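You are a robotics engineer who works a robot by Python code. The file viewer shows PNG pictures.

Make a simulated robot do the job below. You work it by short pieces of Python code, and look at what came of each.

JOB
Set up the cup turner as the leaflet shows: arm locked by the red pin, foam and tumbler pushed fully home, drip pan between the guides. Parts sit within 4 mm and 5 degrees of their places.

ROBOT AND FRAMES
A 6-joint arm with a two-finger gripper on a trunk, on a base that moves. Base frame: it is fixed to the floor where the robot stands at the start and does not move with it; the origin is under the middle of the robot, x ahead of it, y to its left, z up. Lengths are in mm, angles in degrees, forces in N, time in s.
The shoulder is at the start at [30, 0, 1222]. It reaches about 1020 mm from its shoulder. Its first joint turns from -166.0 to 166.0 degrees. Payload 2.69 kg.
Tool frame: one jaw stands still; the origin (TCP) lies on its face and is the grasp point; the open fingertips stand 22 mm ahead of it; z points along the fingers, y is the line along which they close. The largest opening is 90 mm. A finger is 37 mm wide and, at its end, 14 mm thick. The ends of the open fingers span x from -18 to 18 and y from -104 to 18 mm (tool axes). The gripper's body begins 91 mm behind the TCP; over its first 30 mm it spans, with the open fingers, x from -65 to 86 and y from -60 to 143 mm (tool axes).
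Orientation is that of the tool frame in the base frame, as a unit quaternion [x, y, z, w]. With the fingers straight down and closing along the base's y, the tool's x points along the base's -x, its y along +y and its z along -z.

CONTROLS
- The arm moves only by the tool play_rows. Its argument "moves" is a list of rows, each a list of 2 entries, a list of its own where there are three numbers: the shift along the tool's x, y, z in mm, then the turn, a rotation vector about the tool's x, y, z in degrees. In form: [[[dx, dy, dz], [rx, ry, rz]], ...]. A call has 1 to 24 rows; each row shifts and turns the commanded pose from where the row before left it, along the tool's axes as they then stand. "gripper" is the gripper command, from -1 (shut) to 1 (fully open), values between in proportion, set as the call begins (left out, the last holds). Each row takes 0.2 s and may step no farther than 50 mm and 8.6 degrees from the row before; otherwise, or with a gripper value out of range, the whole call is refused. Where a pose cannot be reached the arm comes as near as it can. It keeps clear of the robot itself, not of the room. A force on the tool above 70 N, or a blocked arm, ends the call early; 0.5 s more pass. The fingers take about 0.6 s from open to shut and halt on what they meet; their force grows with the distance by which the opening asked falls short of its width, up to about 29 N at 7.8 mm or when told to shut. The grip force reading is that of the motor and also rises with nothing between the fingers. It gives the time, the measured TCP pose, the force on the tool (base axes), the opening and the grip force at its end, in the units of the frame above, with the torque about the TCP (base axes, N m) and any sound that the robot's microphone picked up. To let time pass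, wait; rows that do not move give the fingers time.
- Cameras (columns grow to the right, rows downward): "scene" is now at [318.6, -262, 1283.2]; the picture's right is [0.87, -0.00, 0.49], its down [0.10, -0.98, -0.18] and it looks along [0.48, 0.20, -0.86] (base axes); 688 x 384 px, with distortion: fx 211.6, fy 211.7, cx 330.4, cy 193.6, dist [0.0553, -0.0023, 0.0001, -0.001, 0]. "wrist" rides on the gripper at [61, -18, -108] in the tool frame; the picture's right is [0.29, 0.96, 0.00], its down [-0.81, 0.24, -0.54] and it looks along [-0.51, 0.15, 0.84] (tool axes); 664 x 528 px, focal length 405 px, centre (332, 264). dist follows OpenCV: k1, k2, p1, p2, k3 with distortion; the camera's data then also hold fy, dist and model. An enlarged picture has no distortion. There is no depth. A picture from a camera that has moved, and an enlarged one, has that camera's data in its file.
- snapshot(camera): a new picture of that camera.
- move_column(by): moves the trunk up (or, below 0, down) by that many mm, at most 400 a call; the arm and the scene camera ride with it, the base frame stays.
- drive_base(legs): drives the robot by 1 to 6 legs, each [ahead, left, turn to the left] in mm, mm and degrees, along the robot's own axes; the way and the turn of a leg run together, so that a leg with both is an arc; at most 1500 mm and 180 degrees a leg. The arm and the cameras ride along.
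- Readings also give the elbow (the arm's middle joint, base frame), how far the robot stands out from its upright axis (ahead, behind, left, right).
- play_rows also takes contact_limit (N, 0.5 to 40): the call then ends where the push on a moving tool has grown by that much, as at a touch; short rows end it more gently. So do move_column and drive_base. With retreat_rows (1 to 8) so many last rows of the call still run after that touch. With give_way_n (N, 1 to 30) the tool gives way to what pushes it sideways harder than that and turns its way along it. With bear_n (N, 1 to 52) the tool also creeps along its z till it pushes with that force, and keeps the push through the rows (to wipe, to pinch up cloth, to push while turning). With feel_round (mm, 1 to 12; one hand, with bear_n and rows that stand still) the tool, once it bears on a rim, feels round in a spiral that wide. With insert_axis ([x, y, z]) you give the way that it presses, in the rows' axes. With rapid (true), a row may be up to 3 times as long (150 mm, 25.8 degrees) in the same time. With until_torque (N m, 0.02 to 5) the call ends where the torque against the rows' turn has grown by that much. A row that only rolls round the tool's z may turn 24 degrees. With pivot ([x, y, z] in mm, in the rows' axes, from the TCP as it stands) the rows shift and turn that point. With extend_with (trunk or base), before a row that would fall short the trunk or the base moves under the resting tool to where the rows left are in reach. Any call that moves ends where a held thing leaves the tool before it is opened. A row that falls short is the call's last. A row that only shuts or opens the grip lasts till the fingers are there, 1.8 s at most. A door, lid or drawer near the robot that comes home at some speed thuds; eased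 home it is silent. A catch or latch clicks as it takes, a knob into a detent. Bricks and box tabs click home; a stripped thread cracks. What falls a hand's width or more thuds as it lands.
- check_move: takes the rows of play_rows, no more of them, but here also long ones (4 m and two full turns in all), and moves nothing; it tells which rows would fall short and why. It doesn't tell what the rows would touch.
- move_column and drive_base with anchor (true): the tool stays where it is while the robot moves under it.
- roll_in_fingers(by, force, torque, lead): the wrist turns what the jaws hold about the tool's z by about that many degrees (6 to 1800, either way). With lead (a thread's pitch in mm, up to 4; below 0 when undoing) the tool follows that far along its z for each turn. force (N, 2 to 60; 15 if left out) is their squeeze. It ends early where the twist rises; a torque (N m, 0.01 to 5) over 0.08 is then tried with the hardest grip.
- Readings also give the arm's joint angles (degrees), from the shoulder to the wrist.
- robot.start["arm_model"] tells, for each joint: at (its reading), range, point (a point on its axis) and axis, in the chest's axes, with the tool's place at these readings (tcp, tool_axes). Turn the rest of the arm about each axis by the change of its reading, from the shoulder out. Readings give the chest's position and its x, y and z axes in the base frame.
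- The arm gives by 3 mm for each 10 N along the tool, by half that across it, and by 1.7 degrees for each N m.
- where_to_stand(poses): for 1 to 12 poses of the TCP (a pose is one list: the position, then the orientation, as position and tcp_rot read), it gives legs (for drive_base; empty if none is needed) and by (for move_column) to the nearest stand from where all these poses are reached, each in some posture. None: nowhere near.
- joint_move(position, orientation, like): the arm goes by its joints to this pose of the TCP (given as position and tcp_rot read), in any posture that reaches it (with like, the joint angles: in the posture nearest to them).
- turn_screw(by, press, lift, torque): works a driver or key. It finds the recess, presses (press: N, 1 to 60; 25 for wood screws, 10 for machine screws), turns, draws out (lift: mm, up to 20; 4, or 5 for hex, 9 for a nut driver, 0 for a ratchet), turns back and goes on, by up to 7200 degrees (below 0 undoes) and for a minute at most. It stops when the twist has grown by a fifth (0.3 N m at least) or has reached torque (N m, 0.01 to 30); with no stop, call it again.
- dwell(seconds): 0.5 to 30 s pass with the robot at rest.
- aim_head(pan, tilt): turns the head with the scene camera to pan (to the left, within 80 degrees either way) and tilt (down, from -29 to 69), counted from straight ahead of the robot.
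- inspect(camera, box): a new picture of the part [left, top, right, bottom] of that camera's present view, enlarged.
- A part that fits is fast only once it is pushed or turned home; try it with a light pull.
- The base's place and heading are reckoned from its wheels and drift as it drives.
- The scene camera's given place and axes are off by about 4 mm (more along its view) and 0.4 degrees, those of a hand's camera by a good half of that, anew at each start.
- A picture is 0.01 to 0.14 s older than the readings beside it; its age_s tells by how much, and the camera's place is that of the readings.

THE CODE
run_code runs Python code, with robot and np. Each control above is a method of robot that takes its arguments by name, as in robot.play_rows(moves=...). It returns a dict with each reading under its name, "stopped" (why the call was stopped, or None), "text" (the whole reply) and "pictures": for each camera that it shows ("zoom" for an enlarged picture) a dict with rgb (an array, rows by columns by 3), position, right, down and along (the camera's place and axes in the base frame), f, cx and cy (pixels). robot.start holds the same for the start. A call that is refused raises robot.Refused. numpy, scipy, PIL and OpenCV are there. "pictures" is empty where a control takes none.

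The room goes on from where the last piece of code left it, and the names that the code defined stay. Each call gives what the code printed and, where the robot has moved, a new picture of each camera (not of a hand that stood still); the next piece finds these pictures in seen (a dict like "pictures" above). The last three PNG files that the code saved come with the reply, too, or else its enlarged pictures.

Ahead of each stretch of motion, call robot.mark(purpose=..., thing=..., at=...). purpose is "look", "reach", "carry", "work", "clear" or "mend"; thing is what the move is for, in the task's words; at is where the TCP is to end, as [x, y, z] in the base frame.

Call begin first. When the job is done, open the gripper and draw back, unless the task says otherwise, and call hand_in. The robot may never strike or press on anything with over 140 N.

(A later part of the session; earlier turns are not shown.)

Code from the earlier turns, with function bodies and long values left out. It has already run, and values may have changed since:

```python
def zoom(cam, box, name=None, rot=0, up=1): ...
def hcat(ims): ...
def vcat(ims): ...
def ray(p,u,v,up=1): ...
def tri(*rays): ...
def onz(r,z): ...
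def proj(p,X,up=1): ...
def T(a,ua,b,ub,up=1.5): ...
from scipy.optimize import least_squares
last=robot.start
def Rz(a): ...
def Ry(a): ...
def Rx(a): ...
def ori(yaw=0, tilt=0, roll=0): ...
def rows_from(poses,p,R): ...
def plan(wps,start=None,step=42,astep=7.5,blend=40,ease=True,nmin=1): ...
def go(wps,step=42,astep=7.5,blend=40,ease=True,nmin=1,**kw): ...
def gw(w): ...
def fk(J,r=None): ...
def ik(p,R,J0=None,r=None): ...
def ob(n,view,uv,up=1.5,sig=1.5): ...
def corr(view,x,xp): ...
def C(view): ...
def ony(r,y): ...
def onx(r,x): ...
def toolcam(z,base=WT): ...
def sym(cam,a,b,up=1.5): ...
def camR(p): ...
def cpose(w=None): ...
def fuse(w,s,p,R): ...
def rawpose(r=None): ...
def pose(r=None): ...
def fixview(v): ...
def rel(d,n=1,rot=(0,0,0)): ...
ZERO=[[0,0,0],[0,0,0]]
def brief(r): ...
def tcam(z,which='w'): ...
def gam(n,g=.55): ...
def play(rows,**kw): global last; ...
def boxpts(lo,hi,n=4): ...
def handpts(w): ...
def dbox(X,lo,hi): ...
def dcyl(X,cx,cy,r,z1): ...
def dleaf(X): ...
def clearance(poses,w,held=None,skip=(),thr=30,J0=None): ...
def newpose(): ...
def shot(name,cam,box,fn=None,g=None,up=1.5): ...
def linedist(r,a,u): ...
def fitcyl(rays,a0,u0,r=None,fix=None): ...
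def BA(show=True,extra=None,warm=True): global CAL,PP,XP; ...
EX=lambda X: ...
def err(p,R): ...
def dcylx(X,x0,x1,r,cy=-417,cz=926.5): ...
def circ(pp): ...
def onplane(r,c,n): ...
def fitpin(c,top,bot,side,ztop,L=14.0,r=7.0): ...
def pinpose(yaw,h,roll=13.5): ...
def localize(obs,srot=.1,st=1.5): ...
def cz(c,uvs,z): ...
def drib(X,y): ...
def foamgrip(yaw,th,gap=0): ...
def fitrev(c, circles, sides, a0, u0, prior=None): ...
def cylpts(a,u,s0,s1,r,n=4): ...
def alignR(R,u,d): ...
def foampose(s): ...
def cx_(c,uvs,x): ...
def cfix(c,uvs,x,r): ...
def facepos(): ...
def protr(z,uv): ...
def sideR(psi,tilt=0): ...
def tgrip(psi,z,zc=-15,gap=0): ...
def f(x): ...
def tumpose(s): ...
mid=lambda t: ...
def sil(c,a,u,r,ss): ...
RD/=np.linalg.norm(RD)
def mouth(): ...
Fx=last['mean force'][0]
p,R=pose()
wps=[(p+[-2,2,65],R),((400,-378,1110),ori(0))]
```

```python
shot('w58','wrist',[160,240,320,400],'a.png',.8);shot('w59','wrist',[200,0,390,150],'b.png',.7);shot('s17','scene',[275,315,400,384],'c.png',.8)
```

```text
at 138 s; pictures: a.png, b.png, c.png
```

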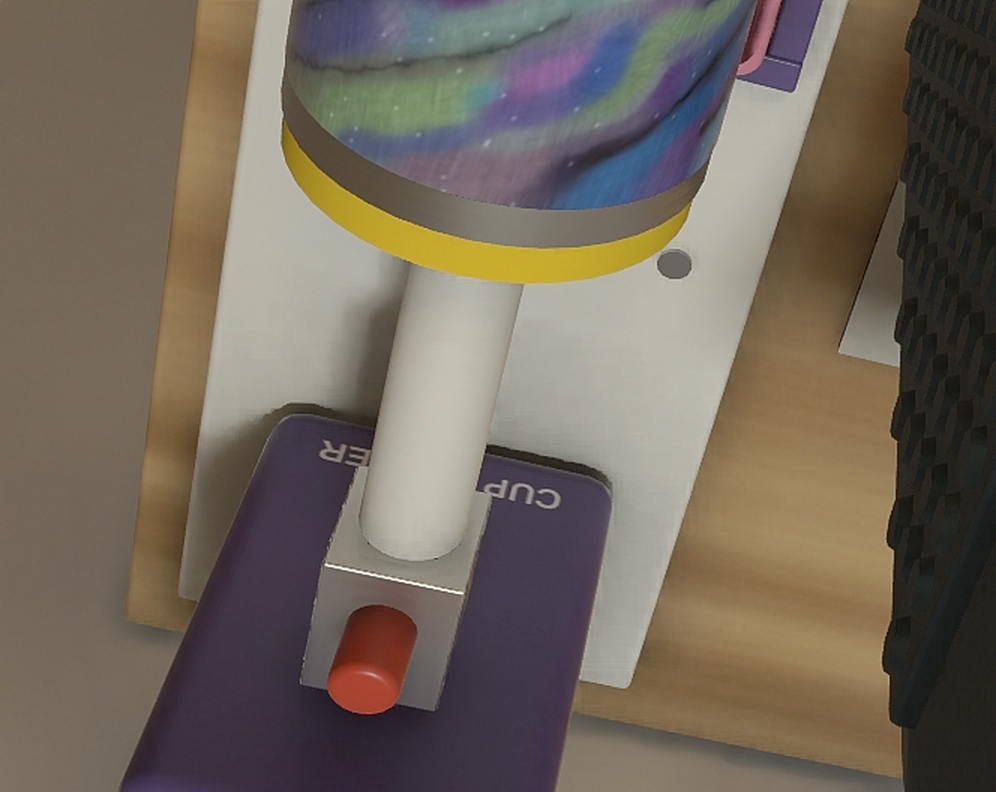

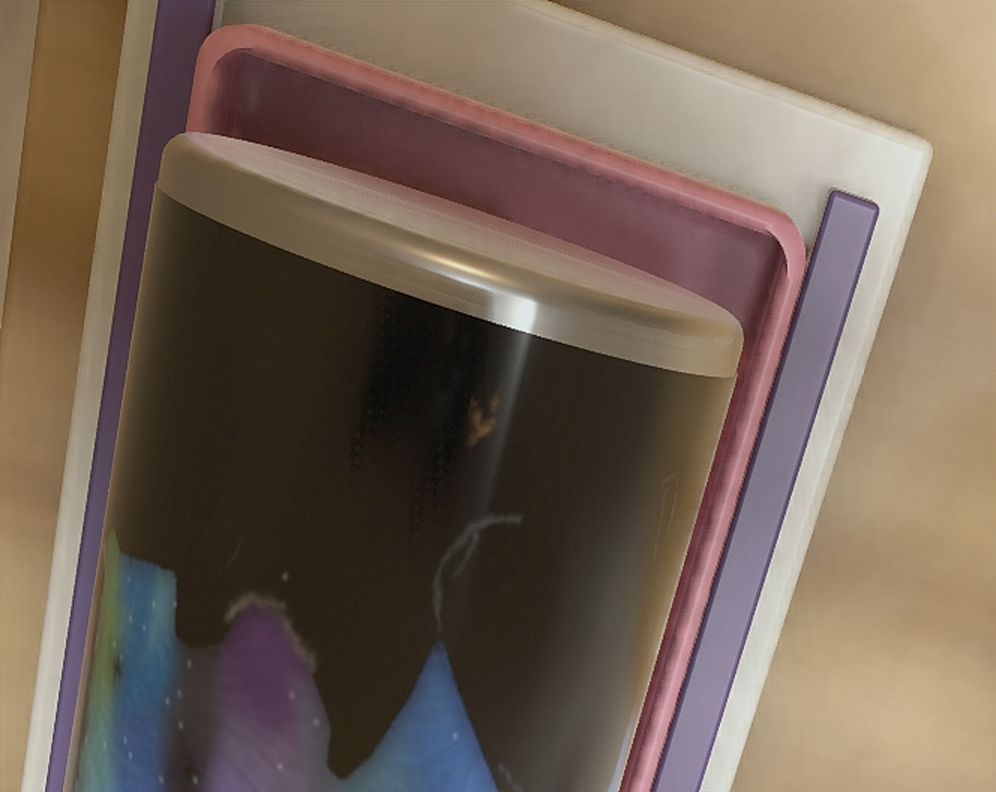

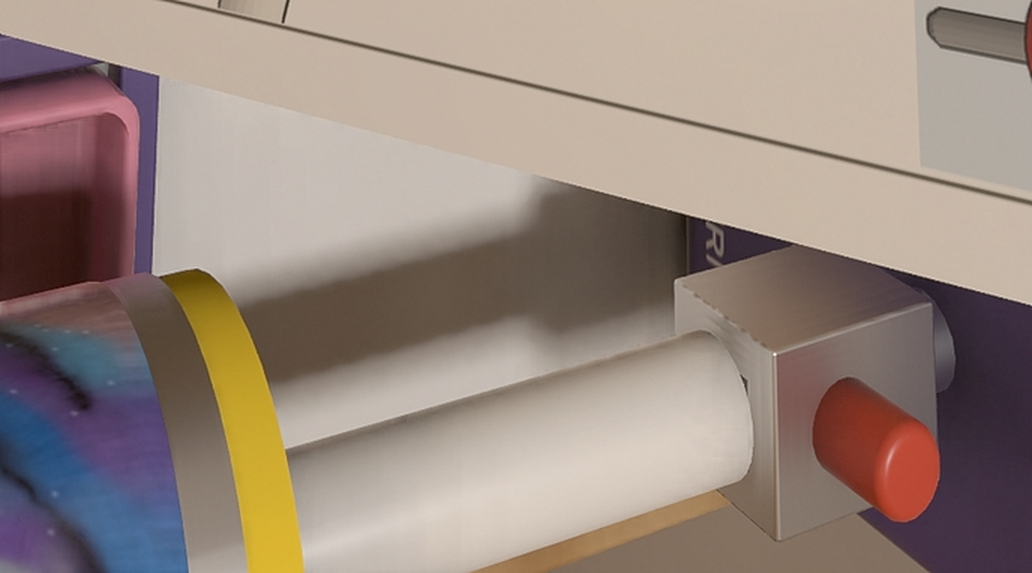

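```python
localize([('sock_ftL','w58',(464,593),1.5,1.5),('sock_ftR','w58',(324,563),1.5,1.5),('dotL','w58',(674,264),1.5,1.5),('guide_fl','w58',(794,92),1.5,2),('plate_nl','w59',(931,148),1.5,2),('sock_ftL','s17',(776,353),1.5,2),('sock_ftR','s17',(778,539),1.5,2),('leafBR','W32',(362,162),1,1),('leafTR','S32',(473,374),1,1),('board1','S32',(17,288),1,1)])
rays=[ray(C('w59'),*uv,1.5) for uv in[(157,190),(68,788),(736,380),(620,788)]]+[ray(C('w58'),*uv,1.5) for uv in[(290,3),(756,3),(712,155)]]+[ray(C('s17'),*uv,1.5) for uv in[(3,301),(95,282)]]
a,u,r,e=fitcyl(rays,(548,-417,923),(1,0,0),r=37.5);print('tumbler axis at mouth',a,'droop',np.degrees(u[2]),'yaw',np.degrees(u[1]),e)
def hit(rr,rad):
    o,d=rr;w=o-a;dp=d-u*(d@u);wp=w-u*(w@u);t=min(np.roots([dp@dp,2*dp@wp,wp@wp-rad*rad]).real);return o+t*d
print('mouth',hit(ray(C('s17'),243,500,1.5),37.2),hit(ray(C('w58'),490,244,1.5),37.2),'flange face',hit(ray(C('s17'),294,500,1.5),36),hit(ray(C('w58'),480,279,1.5),36))
print('pin top',tri(ray(C('s17'),912,481,1.5),ray(C('w58'),363,690,1.5)))
print('pan near end',onz(ray(C('w59'),500,125,1.5),867),'left',onz(ray(C('w59'),735,480,1.5),867))
```

```text
loc [ 0.49 -0.65 -0.25  0.02 -0.04 -0.01] res [-0.6  0.4 -0.5  1.1 -0.  -0.2 -0.9  0.5  0.1 -0.5 -1.5 -1.  -0.  -0.3
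  0.3 -0.5  0.3 -0.5  0.1  1.2]
tumbler axis at mouth [ 548.   -416.68  924.77] droop 3.462695608224465 yaw -0.29335804412841127 0.5676425247104859
mouth [ 545.68 -392.73  953.15] [ 543.8  -411.29  961.39] flange face [ 553.06 -394.51  953.47] [ 551.78 -411.69  960.71]
pin top (array([ 658.93, -417.11,  957.77]), [0.53, 0.53])
pan near end [ 361.12 -417.89  867.  ] left [ 396.59 -371.61  867.  ]
at 138 s; pictures: none, as the robot has not moved
```

```python
shot('w60','wrist',[165,315,275,400],'a.png',.8);shot('s18','scene',[150,330,310,384],'b.png',.7);shot('s19','scene',[295,320,410,384],'c.png',.8)
```

```text
at 138 s; pictures: a.png, b.png, c.png
```

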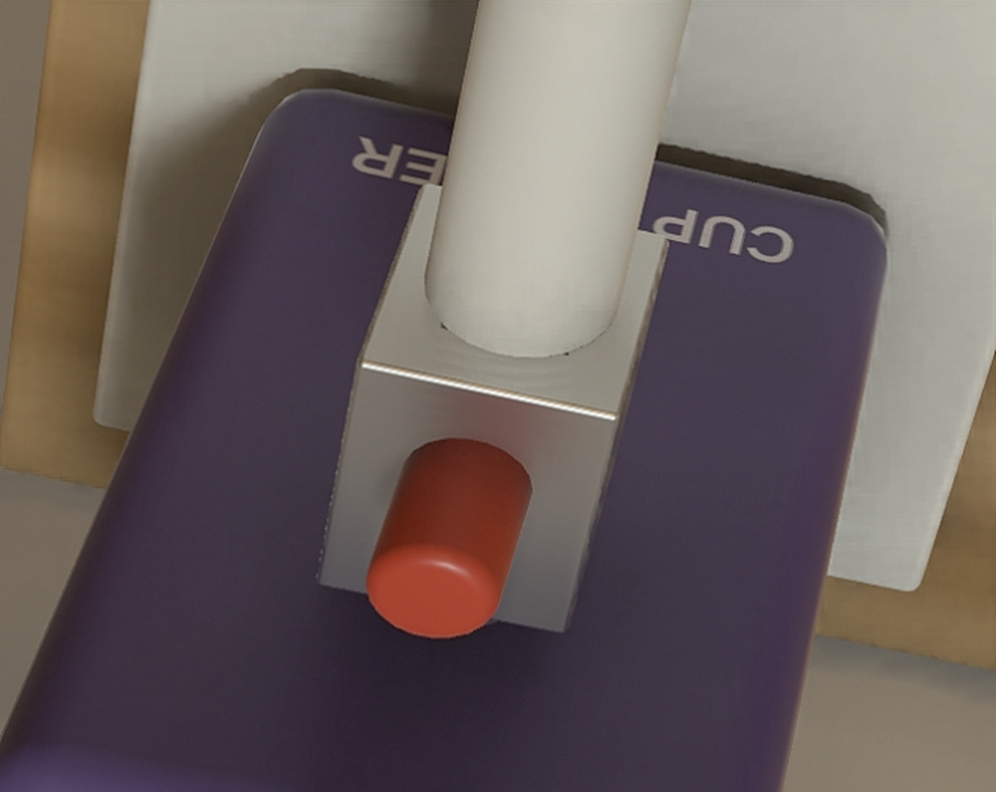

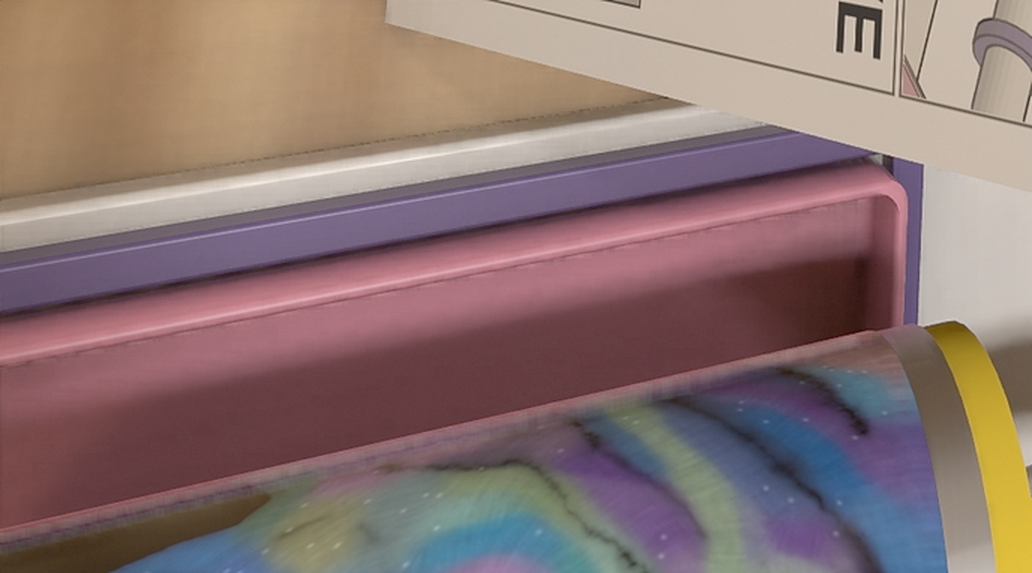

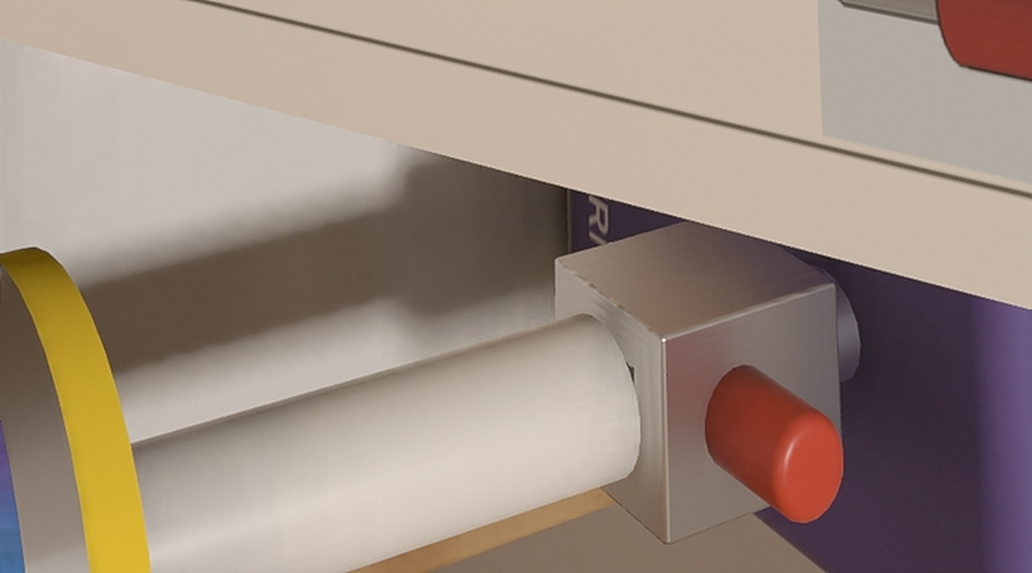

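```python
rr=[ray(C('w60'),*uv,1.5) for uv in[(478,3),(426,275),(690,3),(620,300)]]+[ray(C('w58'),*uv,1.5) for uv in[(409,268),(522,287)]]+[ray(C('s19'),*uv,1.5) for uv in[(133,443),(575,316),(350,571),(615,484)]]
ar,ur,_,e=fitcyl(rr,(646,-417,926),(1,0,0),r=10.5);print('arm',ar,np.degrees(ur[1:]),e,'at 556',ar-90*ur)
rt=rays+[ray(C('s18'),*uv,1.5) for uv in[(2,531),(400,437),(870,332)]]
a,u,r,e=fitcyl(rt,(548,-417,923),(1,0,0));print('tumbler',a,np.degrees(u[1:]),r,e)
rp=[ray(C('w60'),*uv,1.5) for uv in[(402,468),(368,575),(531,500),(500,598)]]+[ray(C('s19'),*uv,1.5) for uv in[(757,369),(825,415),(713,457),(780,515)]]
print('pin',fitcyl(rp,(661,-417,948),(0,0,1),r=7))
print('pin bottom',cz(C('w60'),[(403,466),(425,446),(460,438),(500,448),(523,468),(531,490)],940.4),cz(C('s19'),[(745,366),(725,377),(710,400),(705,430),(712,456)],940.4))
print('pin top',cz(C('w60'),[(367,590),(378,615),(405,632),(440,638),(475,629),(496,610)],954.6),cz(C('s19'),[(835,428),(843,460),(837,495),(818,518),(795,522)],954.6))
def f(x):
    c0=x[:3];n=np.array([1,0,x[3]]);n/=np.linalg.norm(n)
    return [np.linalg.norm(onplane(ray(C('w58'),*uv,1.5),c0,n)-c0)-35.9 for uv in[(284,160),(325,212),(410,261),(530,283),(620,269),(675,238)]]+[np.linalg.norm(onplane(ray(C('s19'),*uv,1.5),c0,n)-c0)-35.9 for uv in[(45,251),(75,283),(105,350),(131,440),(149,570)]]
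s=least_squares(f,[555,-417,923,.03]);print('flange face',s.x,np.abs(s.fun).max())
```

```text
arm [ 646.   -416.52  927.49] [0.05 2.14] 0.263527732393813 at 556 [ 556.06 -416.61  924.14]
tumbler [ 548.   -416.44  924.16] [-0.3   1.48] 37.0622767992039 0.42192462327156477
pin (array([ 660.03, -417.07,  948.  ]), array([-0.02,  0.  ,  1.  ]), 7, np.float64(0.3179939090948851))
pin bottom (array([ 660.61, -417.13]), np.float64(6.906116317683634)) (array([ 660.79, -417.83]), np.float64(6.84533979724433))
pin top (array([ 662.09, -417.28]), np.float64(6.759493808164051)) (array([ 661.91, -418.63]), np.float64(6.694932499825366))
flange face [ 554.5  -416.47  922.97    0.03] 0.6505285711722095
at 138 s; pictures: none, as the robot has not moved
```

Request:
hand_in()

```text
Handed in.
```

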